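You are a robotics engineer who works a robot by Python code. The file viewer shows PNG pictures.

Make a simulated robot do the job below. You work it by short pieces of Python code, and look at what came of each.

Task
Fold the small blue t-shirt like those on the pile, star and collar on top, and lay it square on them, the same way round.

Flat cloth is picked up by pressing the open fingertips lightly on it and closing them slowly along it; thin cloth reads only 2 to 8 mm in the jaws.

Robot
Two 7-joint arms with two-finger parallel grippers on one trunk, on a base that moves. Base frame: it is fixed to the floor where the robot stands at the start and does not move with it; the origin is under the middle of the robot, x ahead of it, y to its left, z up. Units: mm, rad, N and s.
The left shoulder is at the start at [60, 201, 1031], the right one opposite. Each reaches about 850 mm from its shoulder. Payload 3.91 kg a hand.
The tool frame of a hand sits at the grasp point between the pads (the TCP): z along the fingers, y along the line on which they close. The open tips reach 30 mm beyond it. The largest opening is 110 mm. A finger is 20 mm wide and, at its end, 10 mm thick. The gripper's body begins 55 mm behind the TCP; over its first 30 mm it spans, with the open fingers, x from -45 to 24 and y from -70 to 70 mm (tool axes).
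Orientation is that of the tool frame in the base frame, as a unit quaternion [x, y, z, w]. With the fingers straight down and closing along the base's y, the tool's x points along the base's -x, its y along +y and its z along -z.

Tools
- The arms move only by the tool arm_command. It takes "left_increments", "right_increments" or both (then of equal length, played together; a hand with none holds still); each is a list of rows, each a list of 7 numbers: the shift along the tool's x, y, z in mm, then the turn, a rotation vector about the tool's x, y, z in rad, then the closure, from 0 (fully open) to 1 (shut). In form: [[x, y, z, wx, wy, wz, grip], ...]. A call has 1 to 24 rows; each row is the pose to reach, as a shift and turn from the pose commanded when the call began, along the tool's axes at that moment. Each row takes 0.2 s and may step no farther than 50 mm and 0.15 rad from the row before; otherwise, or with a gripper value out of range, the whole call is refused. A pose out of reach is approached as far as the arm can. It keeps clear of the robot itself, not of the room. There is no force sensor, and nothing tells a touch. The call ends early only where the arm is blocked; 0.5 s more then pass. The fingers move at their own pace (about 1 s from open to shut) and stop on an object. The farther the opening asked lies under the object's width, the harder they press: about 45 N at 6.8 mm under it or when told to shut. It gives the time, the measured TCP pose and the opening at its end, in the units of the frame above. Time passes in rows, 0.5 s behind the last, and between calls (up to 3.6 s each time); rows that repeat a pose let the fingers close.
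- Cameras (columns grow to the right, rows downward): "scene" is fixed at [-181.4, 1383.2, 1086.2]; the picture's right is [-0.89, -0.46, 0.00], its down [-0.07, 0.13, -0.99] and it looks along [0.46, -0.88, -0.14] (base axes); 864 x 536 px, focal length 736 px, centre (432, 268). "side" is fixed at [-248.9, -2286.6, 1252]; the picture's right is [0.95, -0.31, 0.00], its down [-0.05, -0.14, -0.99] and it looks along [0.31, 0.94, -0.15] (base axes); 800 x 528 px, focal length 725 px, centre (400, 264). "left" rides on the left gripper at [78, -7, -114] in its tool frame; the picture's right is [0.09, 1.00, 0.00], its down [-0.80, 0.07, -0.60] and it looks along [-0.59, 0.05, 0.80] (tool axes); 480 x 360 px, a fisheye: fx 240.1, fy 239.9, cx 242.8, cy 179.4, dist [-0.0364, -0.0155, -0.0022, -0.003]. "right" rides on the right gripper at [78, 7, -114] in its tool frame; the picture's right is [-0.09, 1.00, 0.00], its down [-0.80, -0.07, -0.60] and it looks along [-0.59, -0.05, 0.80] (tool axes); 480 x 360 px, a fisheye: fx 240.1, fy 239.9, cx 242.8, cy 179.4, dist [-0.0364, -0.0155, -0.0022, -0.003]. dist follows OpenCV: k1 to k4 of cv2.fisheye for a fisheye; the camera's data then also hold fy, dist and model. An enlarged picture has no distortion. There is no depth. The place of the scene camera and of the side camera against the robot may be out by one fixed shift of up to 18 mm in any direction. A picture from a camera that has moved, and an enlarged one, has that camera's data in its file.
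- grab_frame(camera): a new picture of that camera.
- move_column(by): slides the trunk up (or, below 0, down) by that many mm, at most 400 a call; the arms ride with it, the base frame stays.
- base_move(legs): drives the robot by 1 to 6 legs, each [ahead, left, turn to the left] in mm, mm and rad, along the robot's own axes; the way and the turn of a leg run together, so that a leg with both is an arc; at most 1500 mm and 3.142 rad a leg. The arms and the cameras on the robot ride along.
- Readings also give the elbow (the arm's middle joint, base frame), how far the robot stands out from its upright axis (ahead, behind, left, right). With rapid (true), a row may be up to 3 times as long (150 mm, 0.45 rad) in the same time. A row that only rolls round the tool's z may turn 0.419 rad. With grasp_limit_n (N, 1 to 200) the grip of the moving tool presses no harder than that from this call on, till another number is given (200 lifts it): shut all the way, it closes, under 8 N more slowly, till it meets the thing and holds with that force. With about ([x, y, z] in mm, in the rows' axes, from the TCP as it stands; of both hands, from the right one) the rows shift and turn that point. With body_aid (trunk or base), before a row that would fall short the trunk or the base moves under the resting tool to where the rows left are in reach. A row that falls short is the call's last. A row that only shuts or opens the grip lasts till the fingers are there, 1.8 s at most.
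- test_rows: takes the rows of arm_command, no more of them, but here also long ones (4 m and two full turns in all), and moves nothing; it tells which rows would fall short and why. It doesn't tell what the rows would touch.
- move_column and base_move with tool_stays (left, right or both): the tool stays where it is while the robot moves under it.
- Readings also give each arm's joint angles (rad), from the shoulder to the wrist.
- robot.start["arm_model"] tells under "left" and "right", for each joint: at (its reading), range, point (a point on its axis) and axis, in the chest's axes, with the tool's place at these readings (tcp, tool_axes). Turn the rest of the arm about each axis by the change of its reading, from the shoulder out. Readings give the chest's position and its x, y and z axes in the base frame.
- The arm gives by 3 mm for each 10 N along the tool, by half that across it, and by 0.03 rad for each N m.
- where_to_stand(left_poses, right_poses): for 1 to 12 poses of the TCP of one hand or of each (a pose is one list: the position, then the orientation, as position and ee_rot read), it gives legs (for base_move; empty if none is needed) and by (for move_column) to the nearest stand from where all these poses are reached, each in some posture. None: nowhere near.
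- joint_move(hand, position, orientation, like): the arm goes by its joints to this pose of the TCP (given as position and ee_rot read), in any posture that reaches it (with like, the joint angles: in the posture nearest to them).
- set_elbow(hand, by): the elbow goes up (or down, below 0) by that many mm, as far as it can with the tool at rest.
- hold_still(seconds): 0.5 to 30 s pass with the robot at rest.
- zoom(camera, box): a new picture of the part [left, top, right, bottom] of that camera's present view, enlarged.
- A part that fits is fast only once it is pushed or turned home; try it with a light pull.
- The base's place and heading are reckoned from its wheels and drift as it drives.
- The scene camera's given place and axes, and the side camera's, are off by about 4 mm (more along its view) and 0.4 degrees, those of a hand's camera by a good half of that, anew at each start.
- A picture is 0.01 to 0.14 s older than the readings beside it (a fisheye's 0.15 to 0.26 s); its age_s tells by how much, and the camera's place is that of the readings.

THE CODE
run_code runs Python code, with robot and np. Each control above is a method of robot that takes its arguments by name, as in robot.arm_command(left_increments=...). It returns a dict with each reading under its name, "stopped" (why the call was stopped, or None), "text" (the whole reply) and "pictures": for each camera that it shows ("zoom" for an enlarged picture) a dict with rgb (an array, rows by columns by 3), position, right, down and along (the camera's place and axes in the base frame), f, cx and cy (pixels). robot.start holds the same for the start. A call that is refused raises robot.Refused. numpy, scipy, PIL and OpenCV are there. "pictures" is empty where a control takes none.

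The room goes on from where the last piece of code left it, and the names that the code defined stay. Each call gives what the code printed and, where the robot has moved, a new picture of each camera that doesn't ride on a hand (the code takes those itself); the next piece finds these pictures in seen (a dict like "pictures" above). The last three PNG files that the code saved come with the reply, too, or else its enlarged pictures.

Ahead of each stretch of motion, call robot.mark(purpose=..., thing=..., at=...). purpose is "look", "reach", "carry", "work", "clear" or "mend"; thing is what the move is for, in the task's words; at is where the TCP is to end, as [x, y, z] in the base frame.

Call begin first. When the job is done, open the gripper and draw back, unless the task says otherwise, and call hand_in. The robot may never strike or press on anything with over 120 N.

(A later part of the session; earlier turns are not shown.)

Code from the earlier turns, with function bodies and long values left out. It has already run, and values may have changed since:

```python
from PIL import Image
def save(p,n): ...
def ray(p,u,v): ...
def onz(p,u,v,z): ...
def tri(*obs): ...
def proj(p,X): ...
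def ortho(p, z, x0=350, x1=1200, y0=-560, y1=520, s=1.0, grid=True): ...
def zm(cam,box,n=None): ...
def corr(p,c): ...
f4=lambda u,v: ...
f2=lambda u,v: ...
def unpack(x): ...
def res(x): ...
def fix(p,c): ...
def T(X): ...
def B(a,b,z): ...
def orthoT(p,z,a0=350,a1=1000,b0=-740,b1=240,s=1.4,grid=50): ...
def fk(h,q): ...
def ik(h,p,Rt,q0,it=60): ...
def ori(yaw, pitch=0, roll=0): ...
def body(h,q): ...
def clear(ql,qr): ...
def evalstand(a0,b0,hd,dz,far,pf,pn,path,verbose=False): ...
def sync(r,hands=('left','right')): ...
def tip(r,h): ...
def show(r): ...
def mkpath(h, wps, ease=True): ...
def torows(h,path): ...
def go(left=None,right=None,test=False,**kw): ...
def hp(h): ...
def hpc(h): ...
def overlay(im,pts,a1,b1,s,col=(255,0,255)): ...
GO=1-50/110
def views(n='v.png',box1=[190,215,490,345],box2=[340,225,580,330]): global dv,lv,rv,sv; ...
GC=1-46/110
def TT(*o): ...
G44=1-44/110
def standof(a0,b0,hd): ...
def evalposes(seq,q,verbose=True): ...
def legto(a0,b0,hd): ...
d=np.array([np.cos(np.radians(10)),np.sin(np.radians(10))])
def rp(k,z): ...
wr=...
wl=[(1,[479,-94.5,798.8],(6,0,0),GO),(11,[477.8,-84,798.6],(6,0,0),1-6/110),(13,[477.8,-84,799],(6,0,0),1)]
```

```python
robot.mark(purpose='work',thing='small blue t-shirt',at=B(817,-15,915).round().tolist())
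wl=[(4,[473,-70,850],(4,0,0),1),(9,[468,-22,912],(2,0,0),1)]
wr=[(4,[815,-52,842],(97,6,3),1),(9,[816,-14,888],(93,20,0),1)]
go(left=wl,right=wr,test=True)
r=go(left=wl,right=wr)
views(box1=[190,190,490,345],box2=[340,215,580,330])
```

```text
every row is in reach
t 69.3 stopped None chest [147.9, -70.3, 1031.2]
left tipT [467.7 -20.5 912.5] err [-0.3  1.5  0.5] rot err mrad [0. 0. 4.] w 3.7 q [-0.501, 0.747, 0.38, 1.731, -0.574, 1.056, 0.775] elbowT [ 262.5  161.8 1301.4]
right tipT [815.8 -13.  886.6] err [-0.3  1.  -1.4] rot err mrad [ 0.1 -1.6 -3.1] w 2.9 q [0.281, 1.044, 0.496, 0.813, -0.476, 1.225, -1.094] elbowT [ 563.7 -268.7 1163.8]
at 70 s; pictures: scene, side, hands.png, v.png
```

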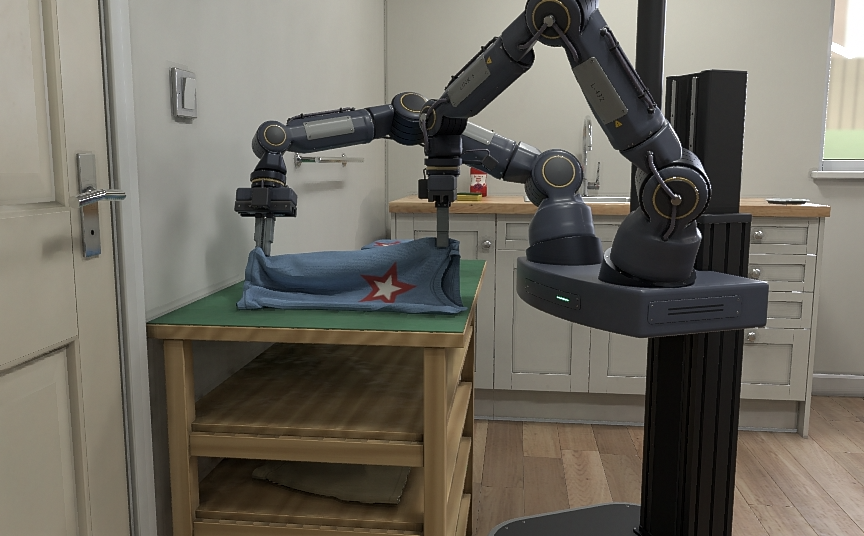

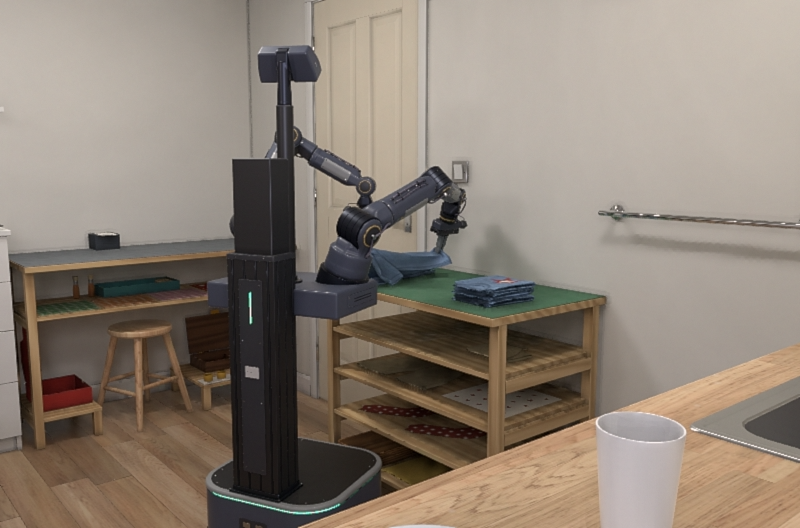

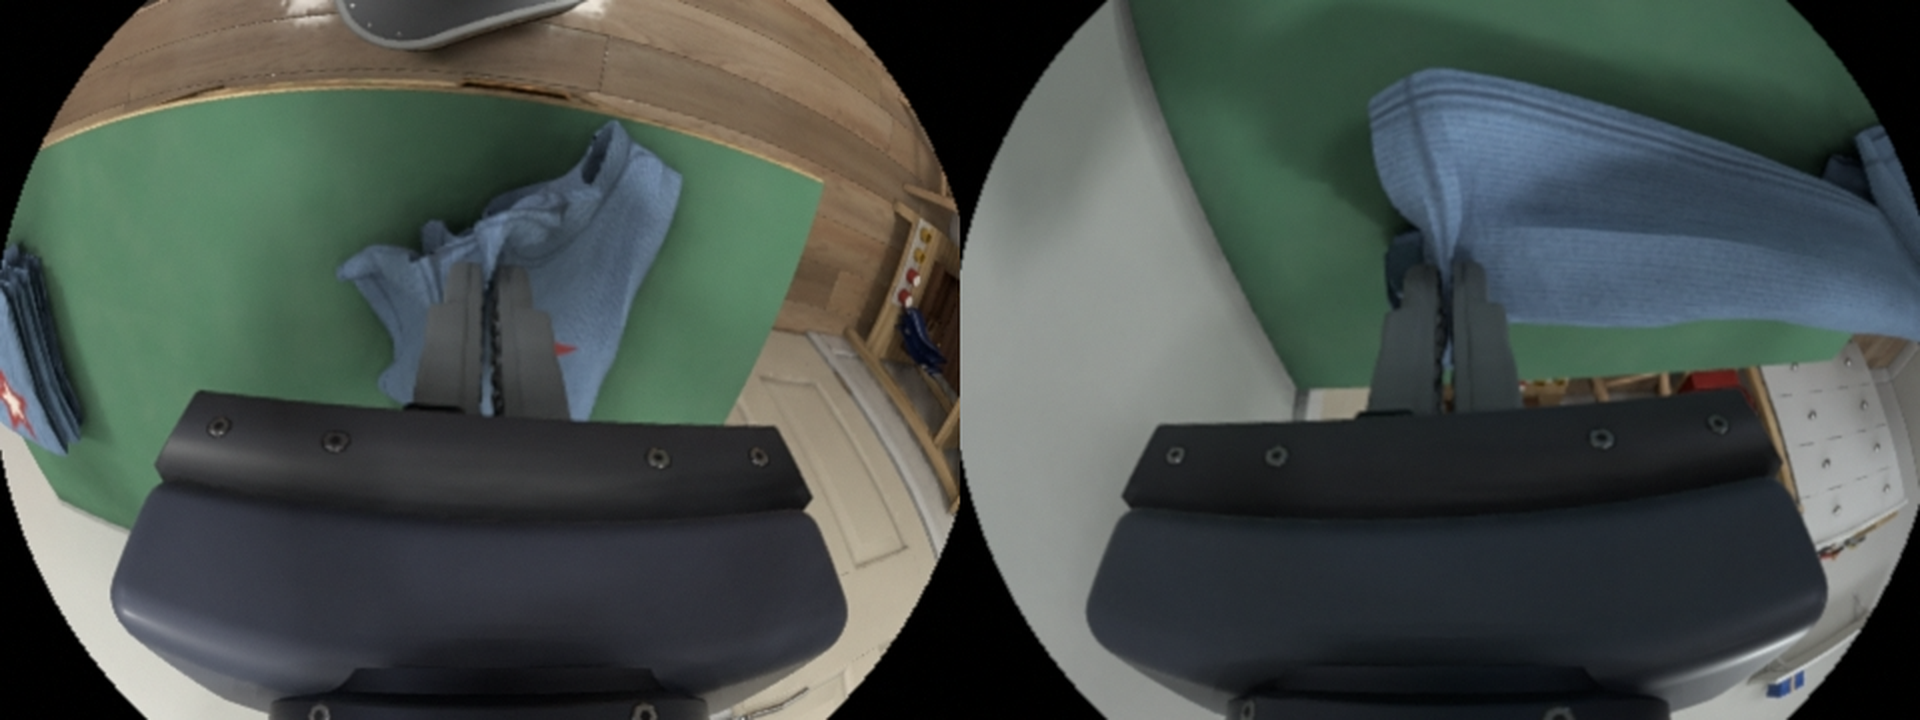

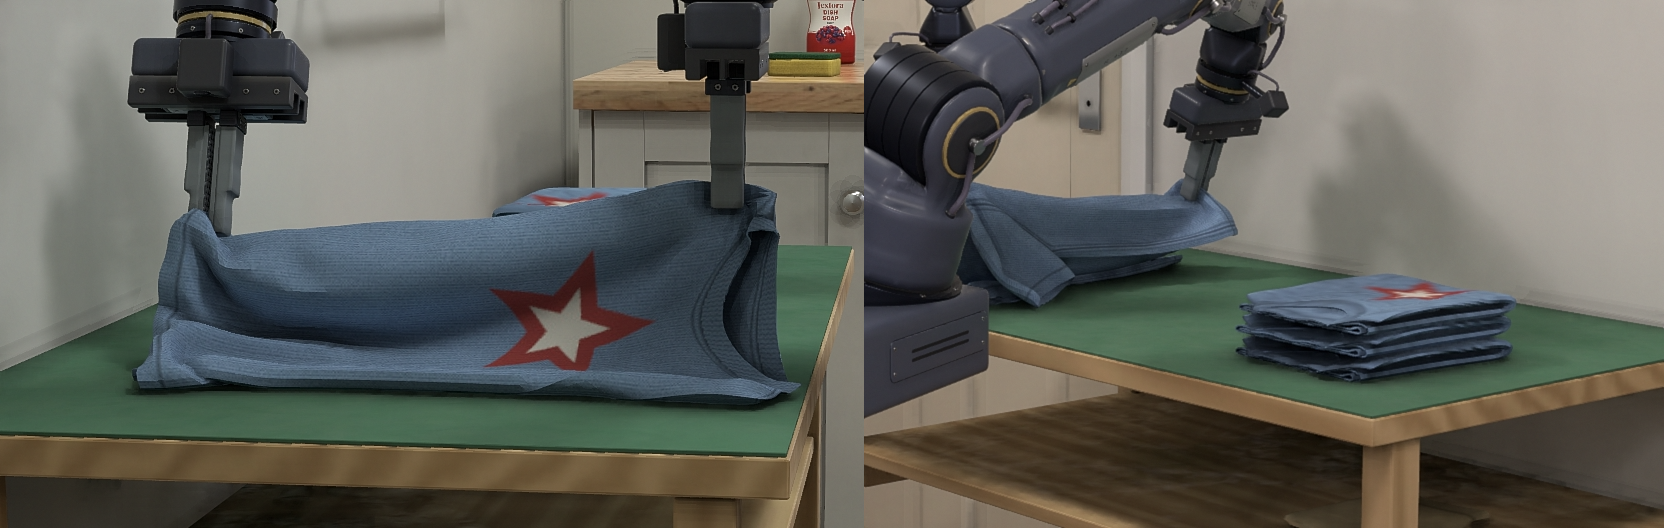

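```python
robot.mark(purpose='work',thing='small blue t-shirt',at=B(817,25,950).round().tolist())
wl=[(4,[466,22,945],(0,0,2),1),(8,[464,58,962],(0,0,5),1)]
wr=[(4,[817,18,912],(91,31,0),1),(8,[817,45,926],(90,40,0),1)]
go(left=wl,right=wr,test=True)
r=go(left=wl,right=wr)
views(box1=[190,170,490,345],box2=[340,215,480,305])
```

```text
every row is in reach
t 71.9 stopped None chest [147.7, -70.2, 1030.9]
left tipT [463.8  59.4 961.9] err [-0.3  1.3 -0.1] rot err mrad [ 4.9 -3.3  2.2] w 3.7 q [-0.391, 0.588, 0.393, 1.728, -0.595, 1.215, 0.6] elbowT [ 218.6  192.8 1318.8]
right tipT [816.2  47.5 924.8] err [-0.8  2.6 -1.2] rot err mrad [-2.1 -1.  -2.4] w 2.9 q [0.368, 1.049, 0.661, 0.869, -0.3, 1.047, -1.131] elbowT [ 568.7 -294.3 1149.5]
at 73 s; pictures: scene, side, hands.png, v.png
```

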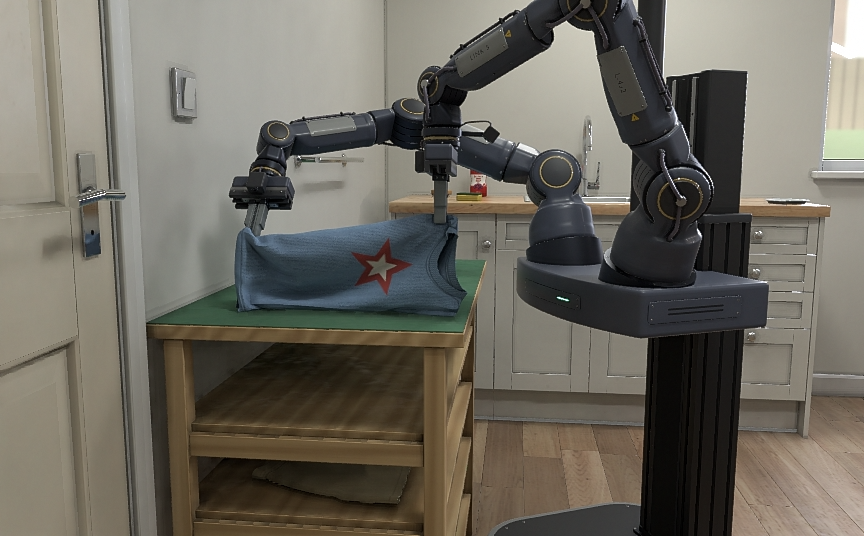

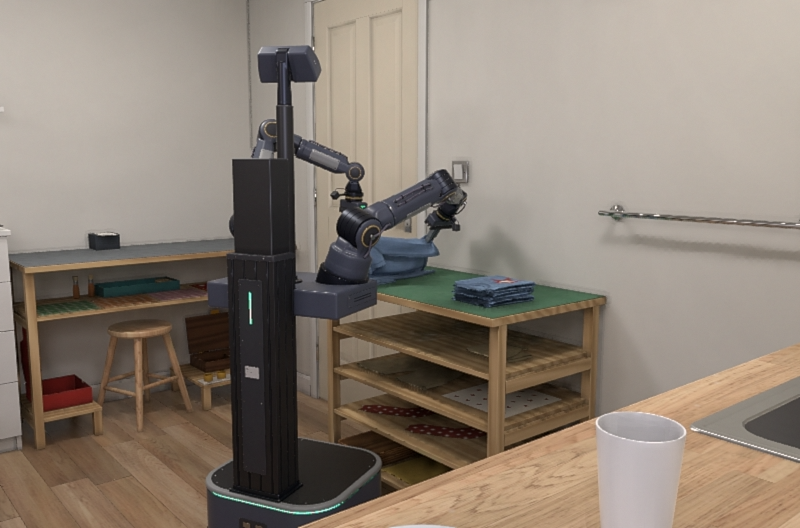

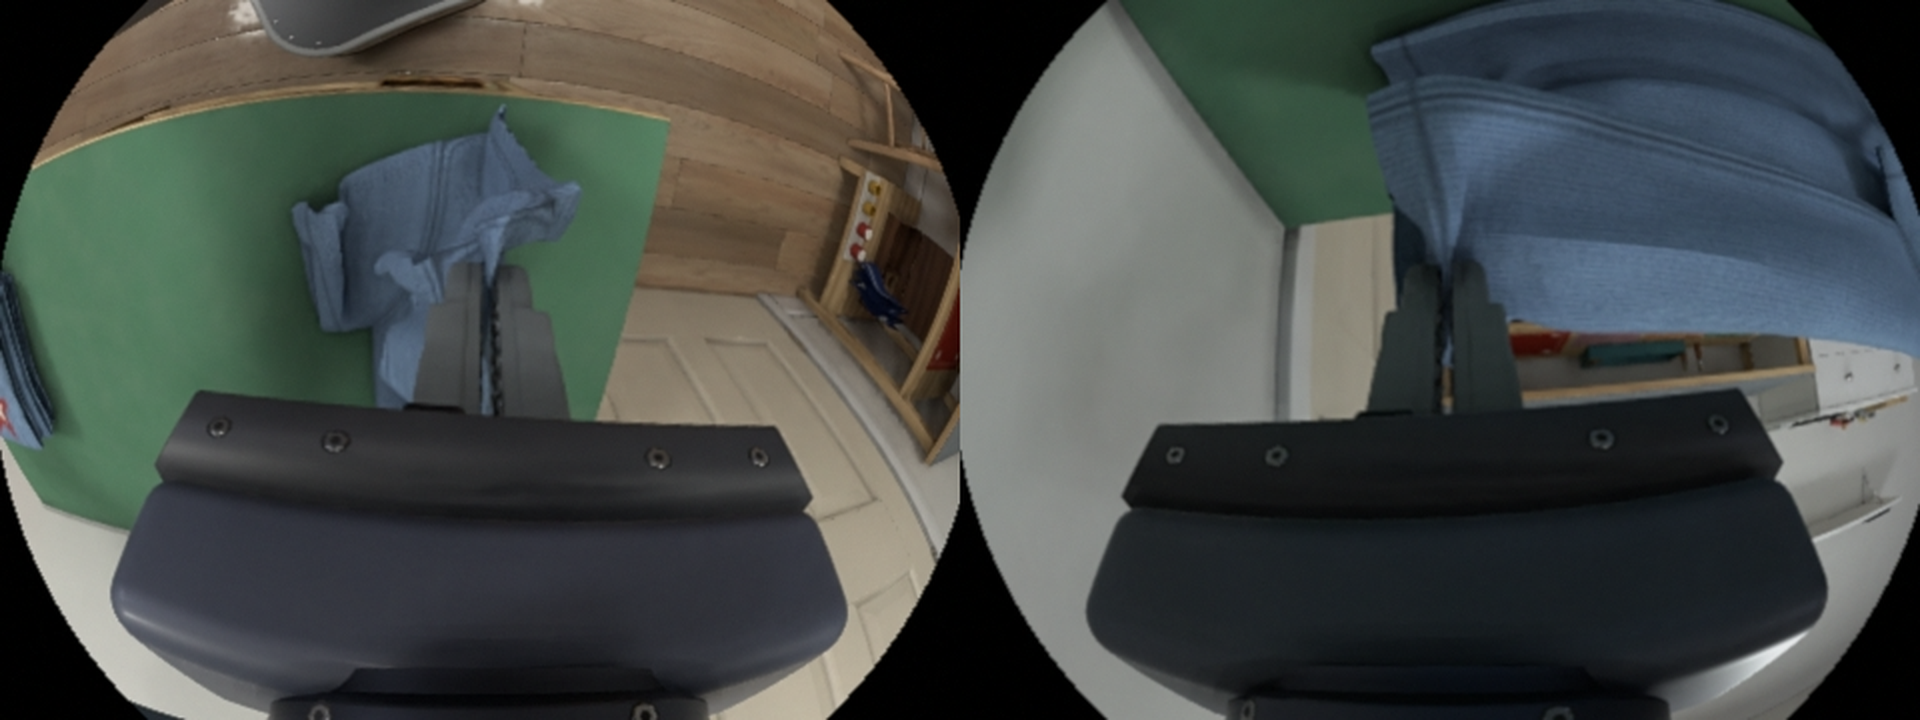

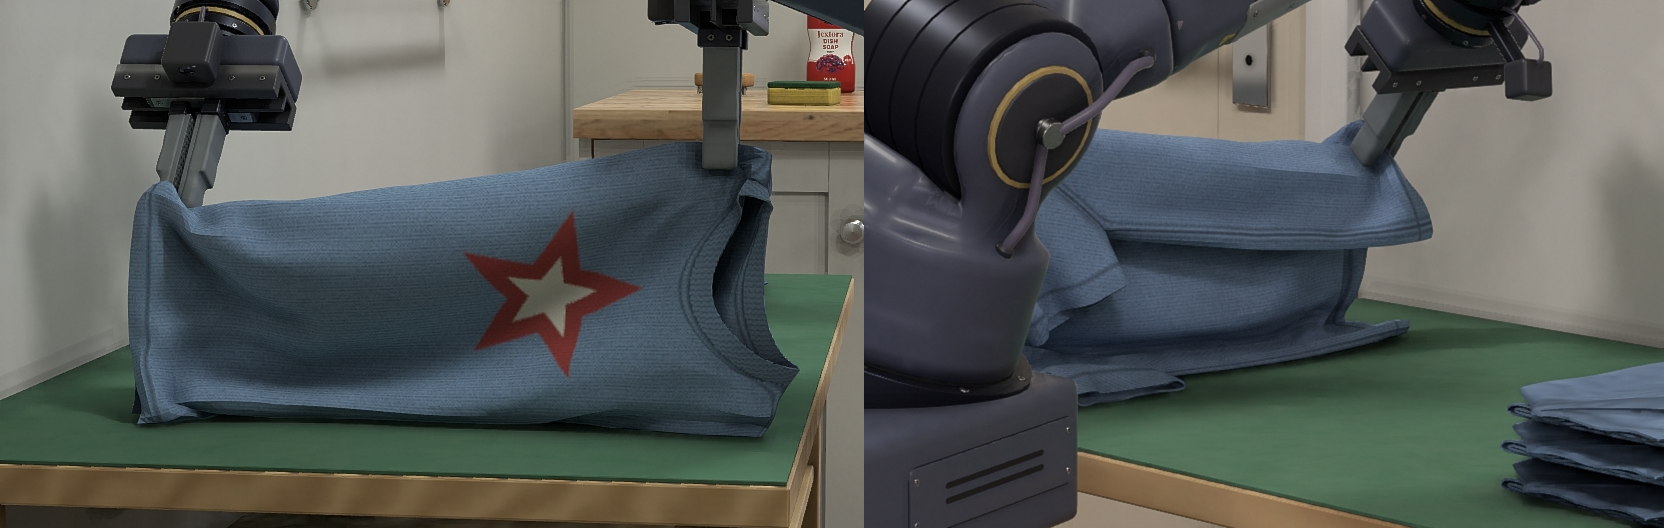

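```python
print('flap2 hem corner',TT((rv,(1368-960)/2,96/2),(dv,1432-864,238)))
print('flap1 hem corner',TT((rv,(1371-960)/2,47/2),(dv,1409-864,323)))
print('sleeve2 tip',TT((lv,380/2,262/2),(dv,1040-864,340)))
print('sleeve2 low',TT((lv,410/2,300/2),(dv,1125-864,283)))
print('sleeve2 low',TT((rv,(1882-960)/2,148/2),(dv,1125-864,283)))
print('sleeve1 corner',TT((lv,325/2,330/2),(dv,1184-864,382)))
print('left fold',[T(onz(sv,u,v,801)) for u,v in[(140,423),(300,420),(500,424),(765,435)]])
Image.fromarray(lv['rgb'][30:230,120:320]).resize((1000,1000),Image.BICUBIC).save('l.png')
orthoT(lv,803,380,700,-150,150,3,25).save('o1.png')
e2=zm('side',[360,235,440,290],'e2.png')
```

```text
flap2 hem corner (array([835.6,   0.6, 872.8]), [2.2, 2.2])
flap1 hem corner (array([842.2,  28.8, 810. ]), [1.1, 1.1])
sleeve2 tip (array([515.8,  12.6, 833. ]), [2.5, 2.5])
sleeve2 low (array([558.4,  18.5, 852.7]), [24.4, 24.4])
sleeve2 low (array([583.1,  13.8, 861.4]), [0.8, 0.8])
sleeve1 corner (array([590.1, -36.6, 803.4]), [0.2, 0.2])
left fold [array([826.4,  92.5, 801. ]), array([729.7,  70.5, 801. ]), array([601.7,  66.5, 801. ]), array([433.6,  78.3, 801. ])]
at 73 s; pictures: l.png, o1.png, e2.png
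```

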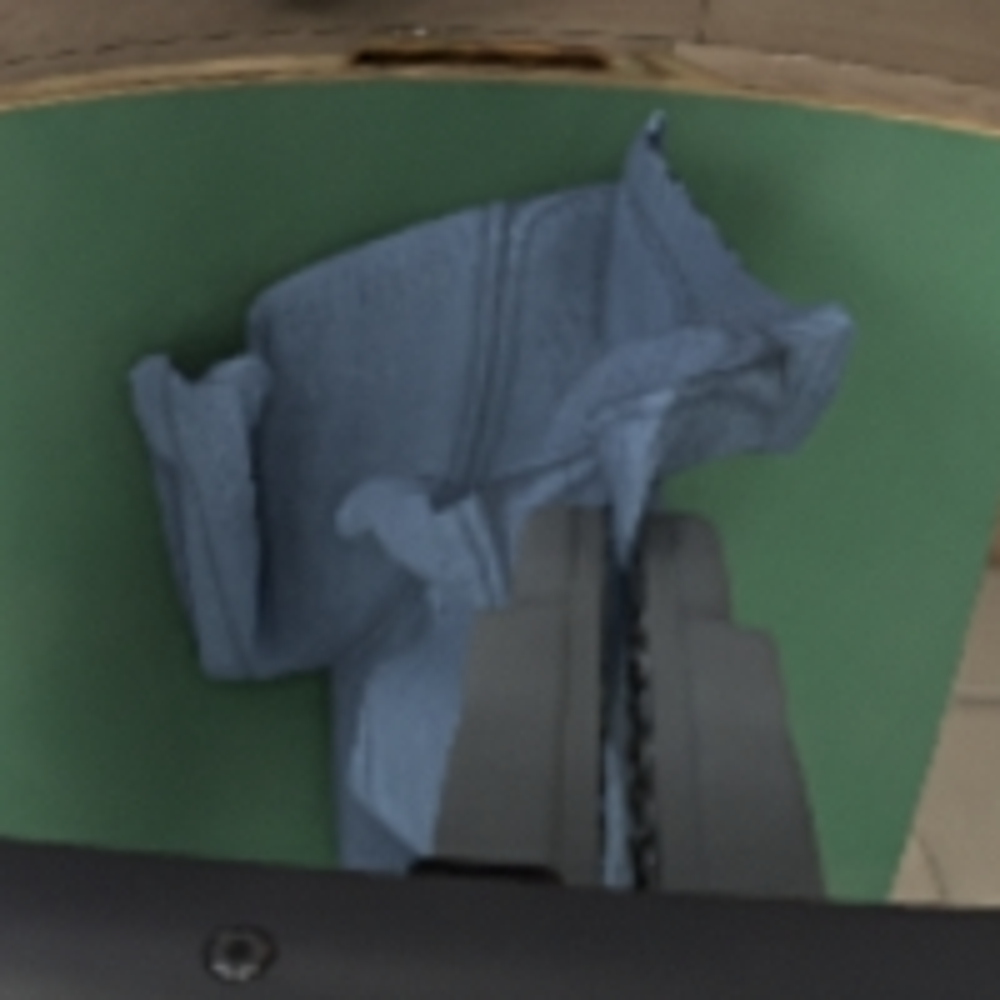

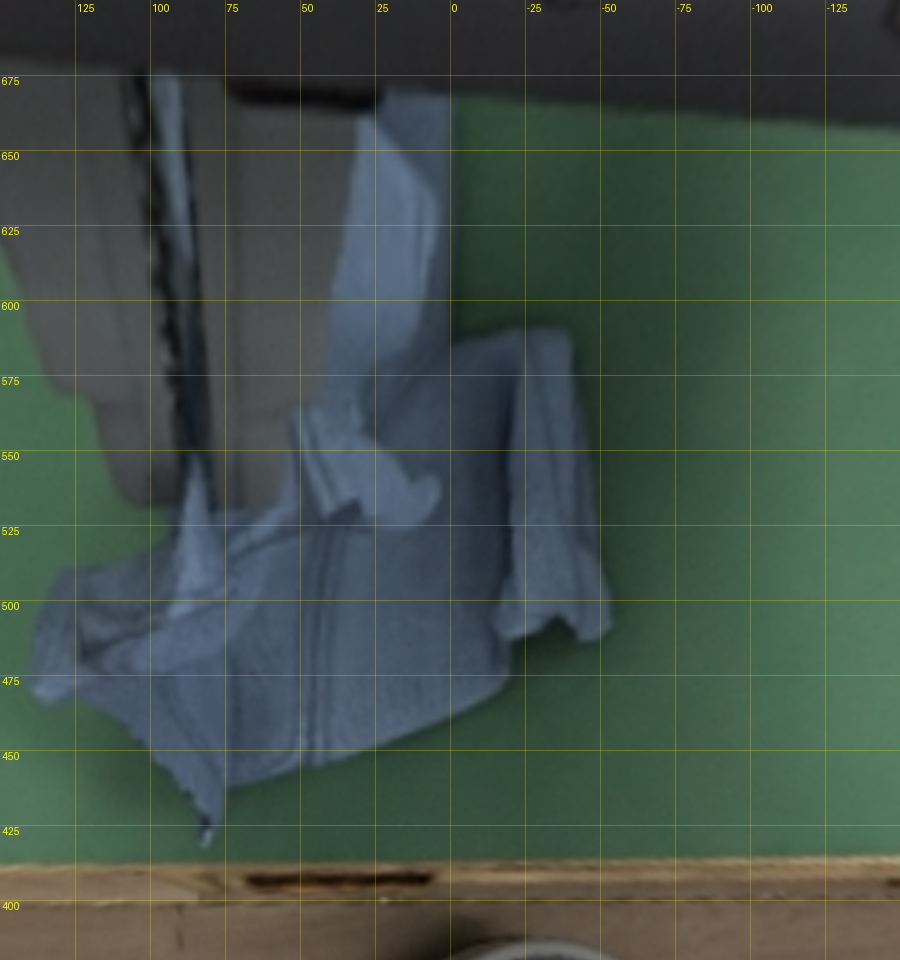

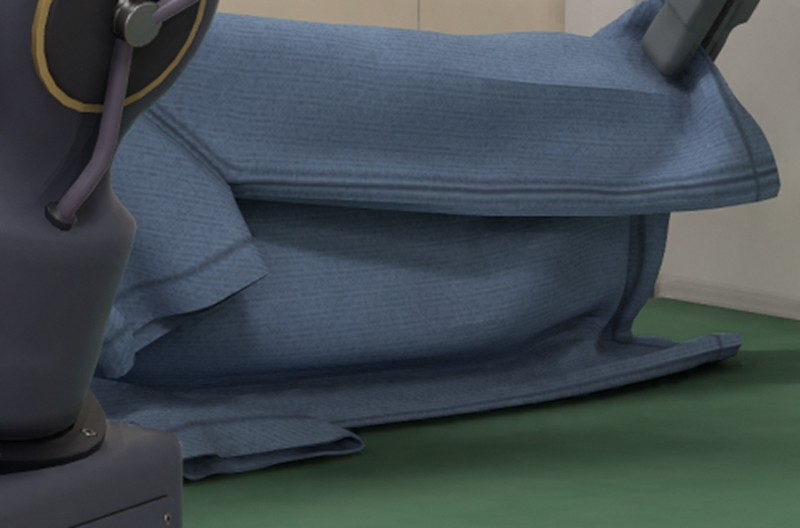

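```python
robot.mark(purpose='work',thing='small blue t-shirt',at=B(818,-75,846).round().tolist())
wl=[(3,[463,78,942],(0,0,8),1),(5,[463,70,924],(0,0,10),1),(12,[462,8,863],(0,0,12),1),(18,[462,-52,825],(0,0,14),1)]
wr=[(3,[817,60,906],(90,45,0),1),(5,[817,56,889],(90,47,0),1),(12,[818,6,852],(90,47,0),1),(18,[818,-54,828],(90,44,0),1)]
go(left=wl,right=wr,test=True)
r=go(left=wl,right=wr)
views(box1=[190,200,490,345],box2=[340,215,480,305])
```

```text
every row is in reach
t 76.9 stopped None chest [147.4, -70.2, 1030.4]
left tipT [461.3 -51.4 825.9] err [-0.8  0.7  0.9] rot err mrad [-3.  -3.8  2.4] w 3.7 q [-0.707, 1.016, 0.281, 1.693, -0.791, 1.049, 1.044] elbowT [ 322.1   82.8 1260.9]
right tipT [818.1 -53.7 828.2] err [0.  0.4 0.2] rot err mrad [-0.5 -3.   1.6] w 2.9 q [0.674, 1.119, 0.726, 1.026, -0.251, 0.935, -1.41] elbowT [ 566.5 -371.2 1104. ]
at 77 s; pictures: scene, side, hands.png, v.png
```

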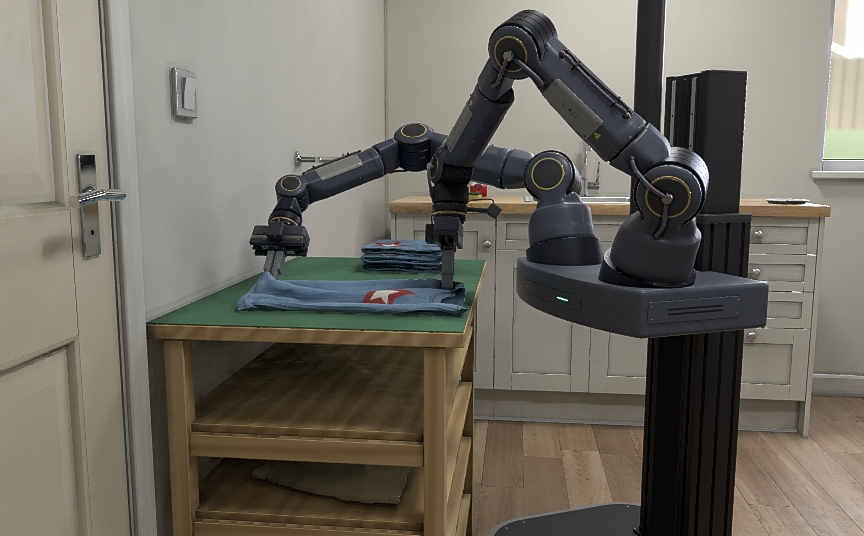

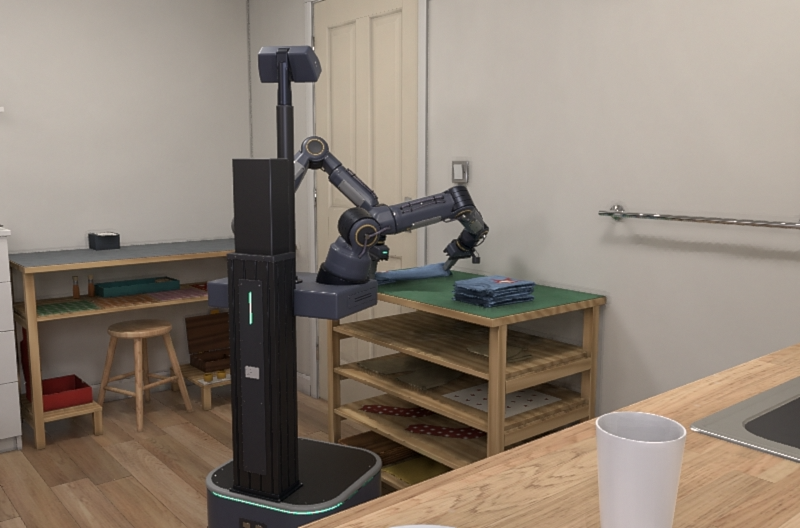

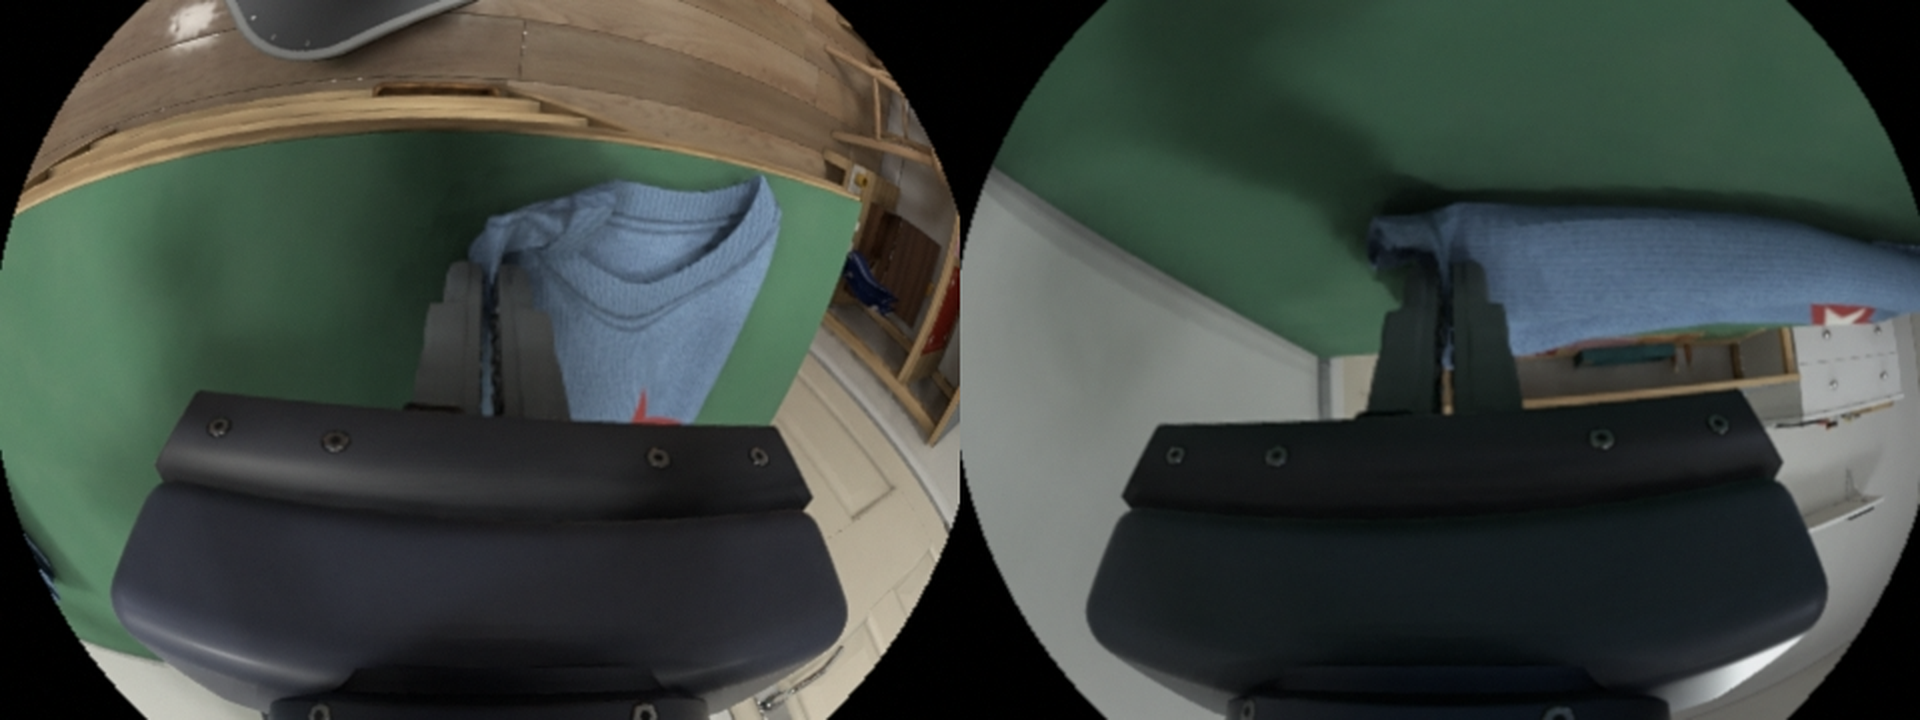

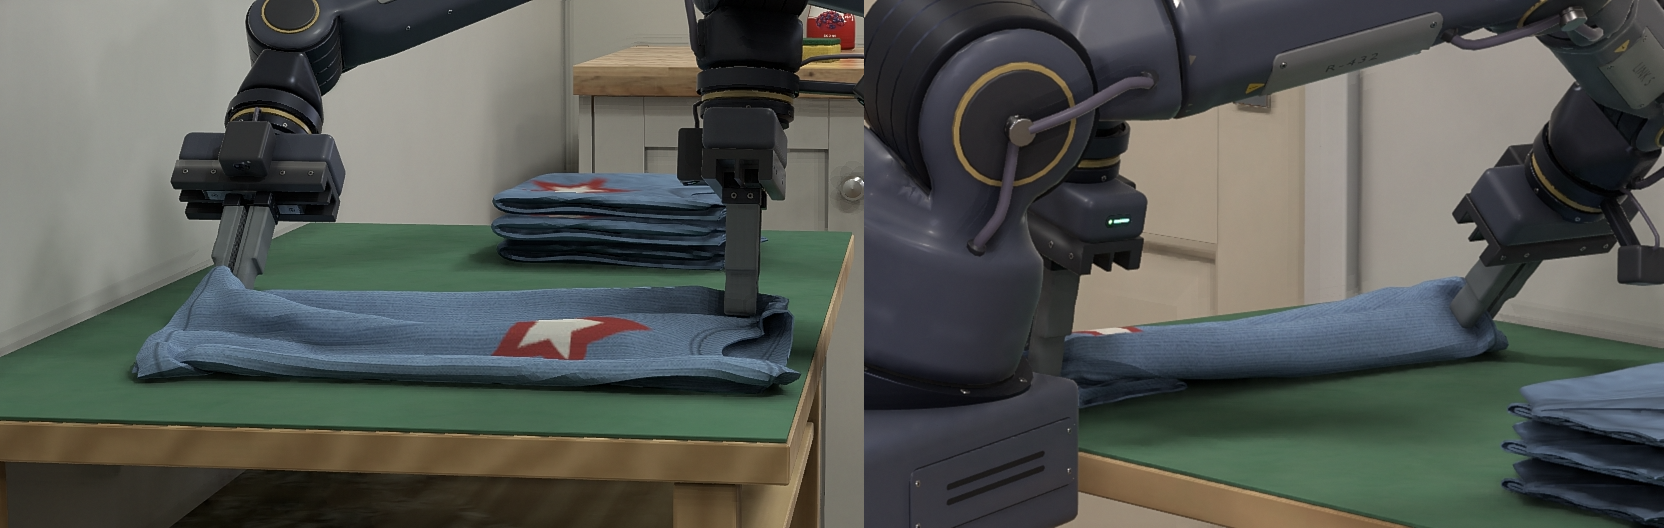

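```python
wl=[(6,[462,-86,810],(0,0,16),1)]
wr=[(6,[818,-92,814],(90,40,0),1)]
r=go(left=wl,right=wr)
views(box1=[190,200,490,345],box2=[340,215,480,305])
print('left fold',[T(onz(sv,u,v,801)) for u,v in[(135,380),(300,380),(500,385),(770,392)]])
```

```text
t 79.4 stopped None chest [147.5, -70.4, 1030.4]
left tipT [459.9 -86.3 809.6] err [-2.  -0.3 -0.4] rot err mrad [0.1 2.3 4.1] w 3.7 q [-0.796, 1.114, 0.272, 1.606, -0.78, 1.086, 1.101] elbowT [ 333.2   46.6 1243.6]
right tipT [817.6 -91.7 814.3] err [-0.4  0.2  0.2] rot err mrad [ 2.3 -0.3  1.9] w 2.9 q [0.712, 1.094, 0.693, 1.038, -0.276, 0.962, -1.429] elbowT [ 561.3 -385.5 1108.7]
left fold [array([829.3,  93.5, 801. ]), array([726.8,  80.2, 801. ]), array([599. ,  79.1, 801. ]), array([430.5,  78.5, 801. ])]
at 79 s; pictures: scene, side, hands.png, v.png
```

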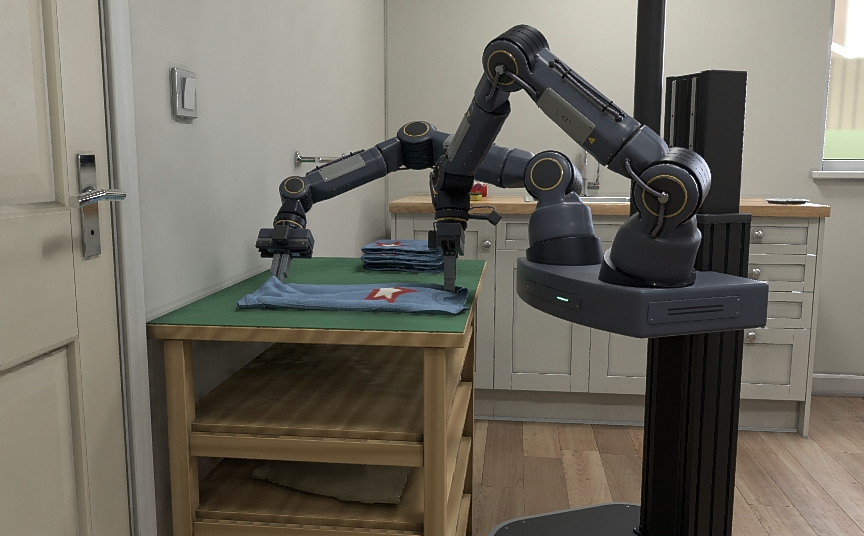

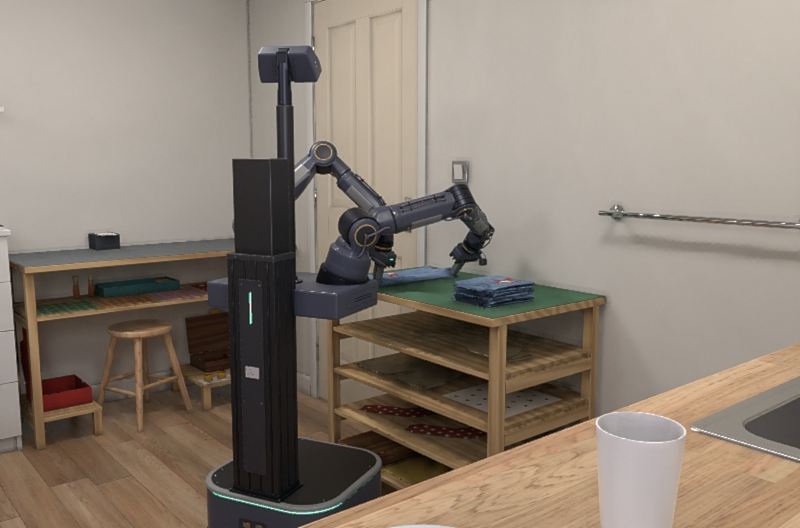

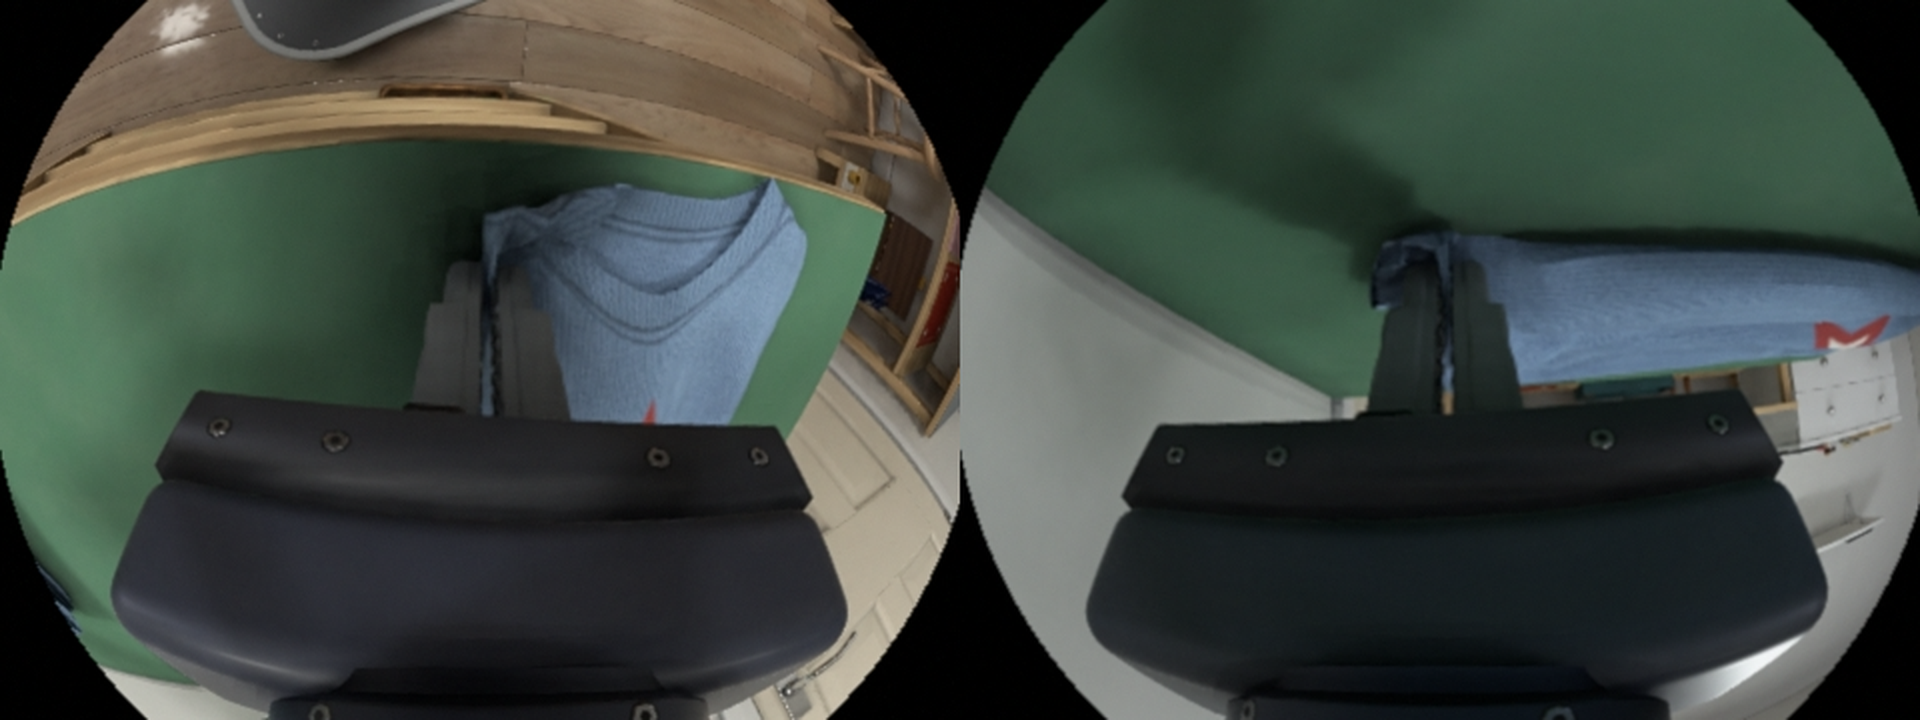

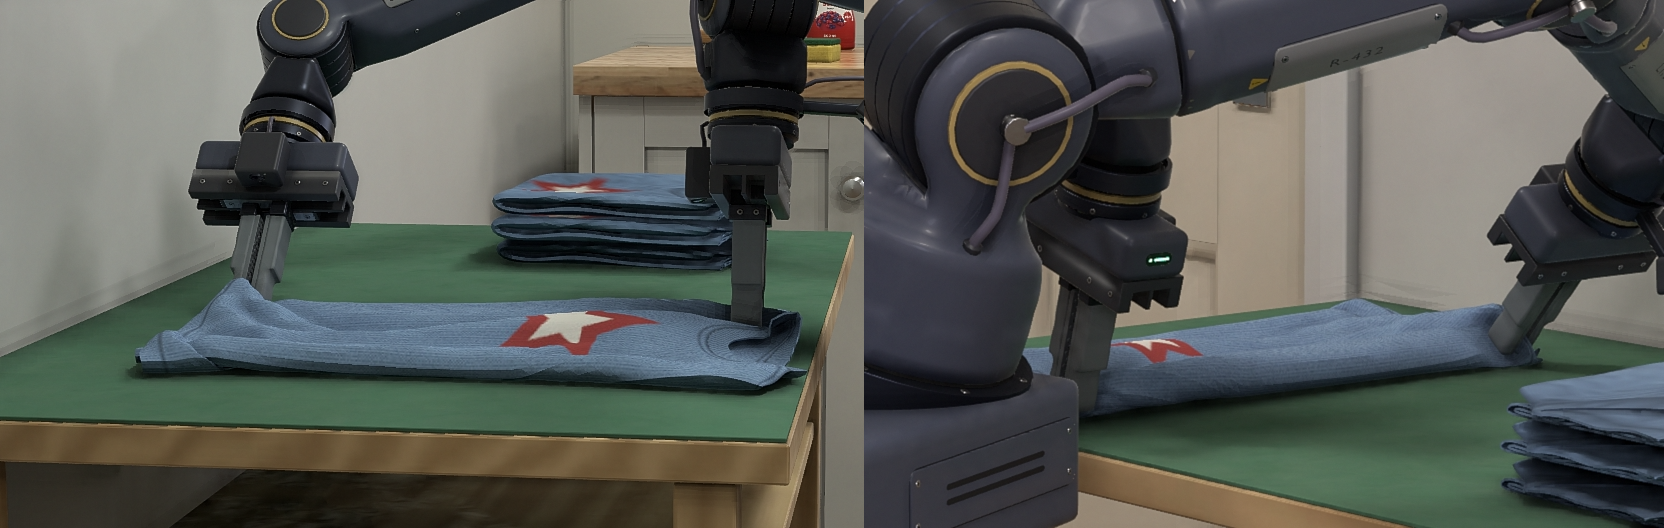

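```python
robot.mark(purpose='clear',thing='small blue t-shirt',at=B(760,-135,940).round().tolist())
wl=[(5,[462,-106,814],(0,0,16),G44),(8,[462,-118,840],(0,0,12),G44),(16,[505,-20,915],(-30,0,0),G44)]
wr=[(5,[835,-95,816],(90,40,0),G44),(8,[836,-114,843],(90,37,0),G44),(16,[765,-125,912],(90,18,0),G44)]
go(left=wl,right=wr,test=True)
r=go(left=wl,right=wr)
views(box1=[190,215,490,345],box2=[340,225,580,330])
orthoT(rv,810,380,920,-220,190,2,25).save('o1.png')
```

```text
every row is in reach
t 83.2 stopped None chest [147.3, -70.1, 1030.7]
left tipT [504.6 -18.6 916. ] err [-0.4  1.5  1. ] rot err mrad [-2.   0.2  1.4] w 44.0 q [-0.384, 0.857, 0.545, 1.587, -0.7, 1.176, 0.241] elbowT [ 294.4  181.1 1271.1]
right tipT [ 765.4 -123.2  912.1] err [0.5 1.8 0.1] rot err mrad [-0.2  5.1 -2. ] w 44.4 q [0.543, 0.731, 0.555, 1.258, -0.454, 1.117, -1.093] elbowT [ 514.6 -361.1 1226.3]
at 83 s; pictures: scene, side, hands.png, v.png, o1.png
```

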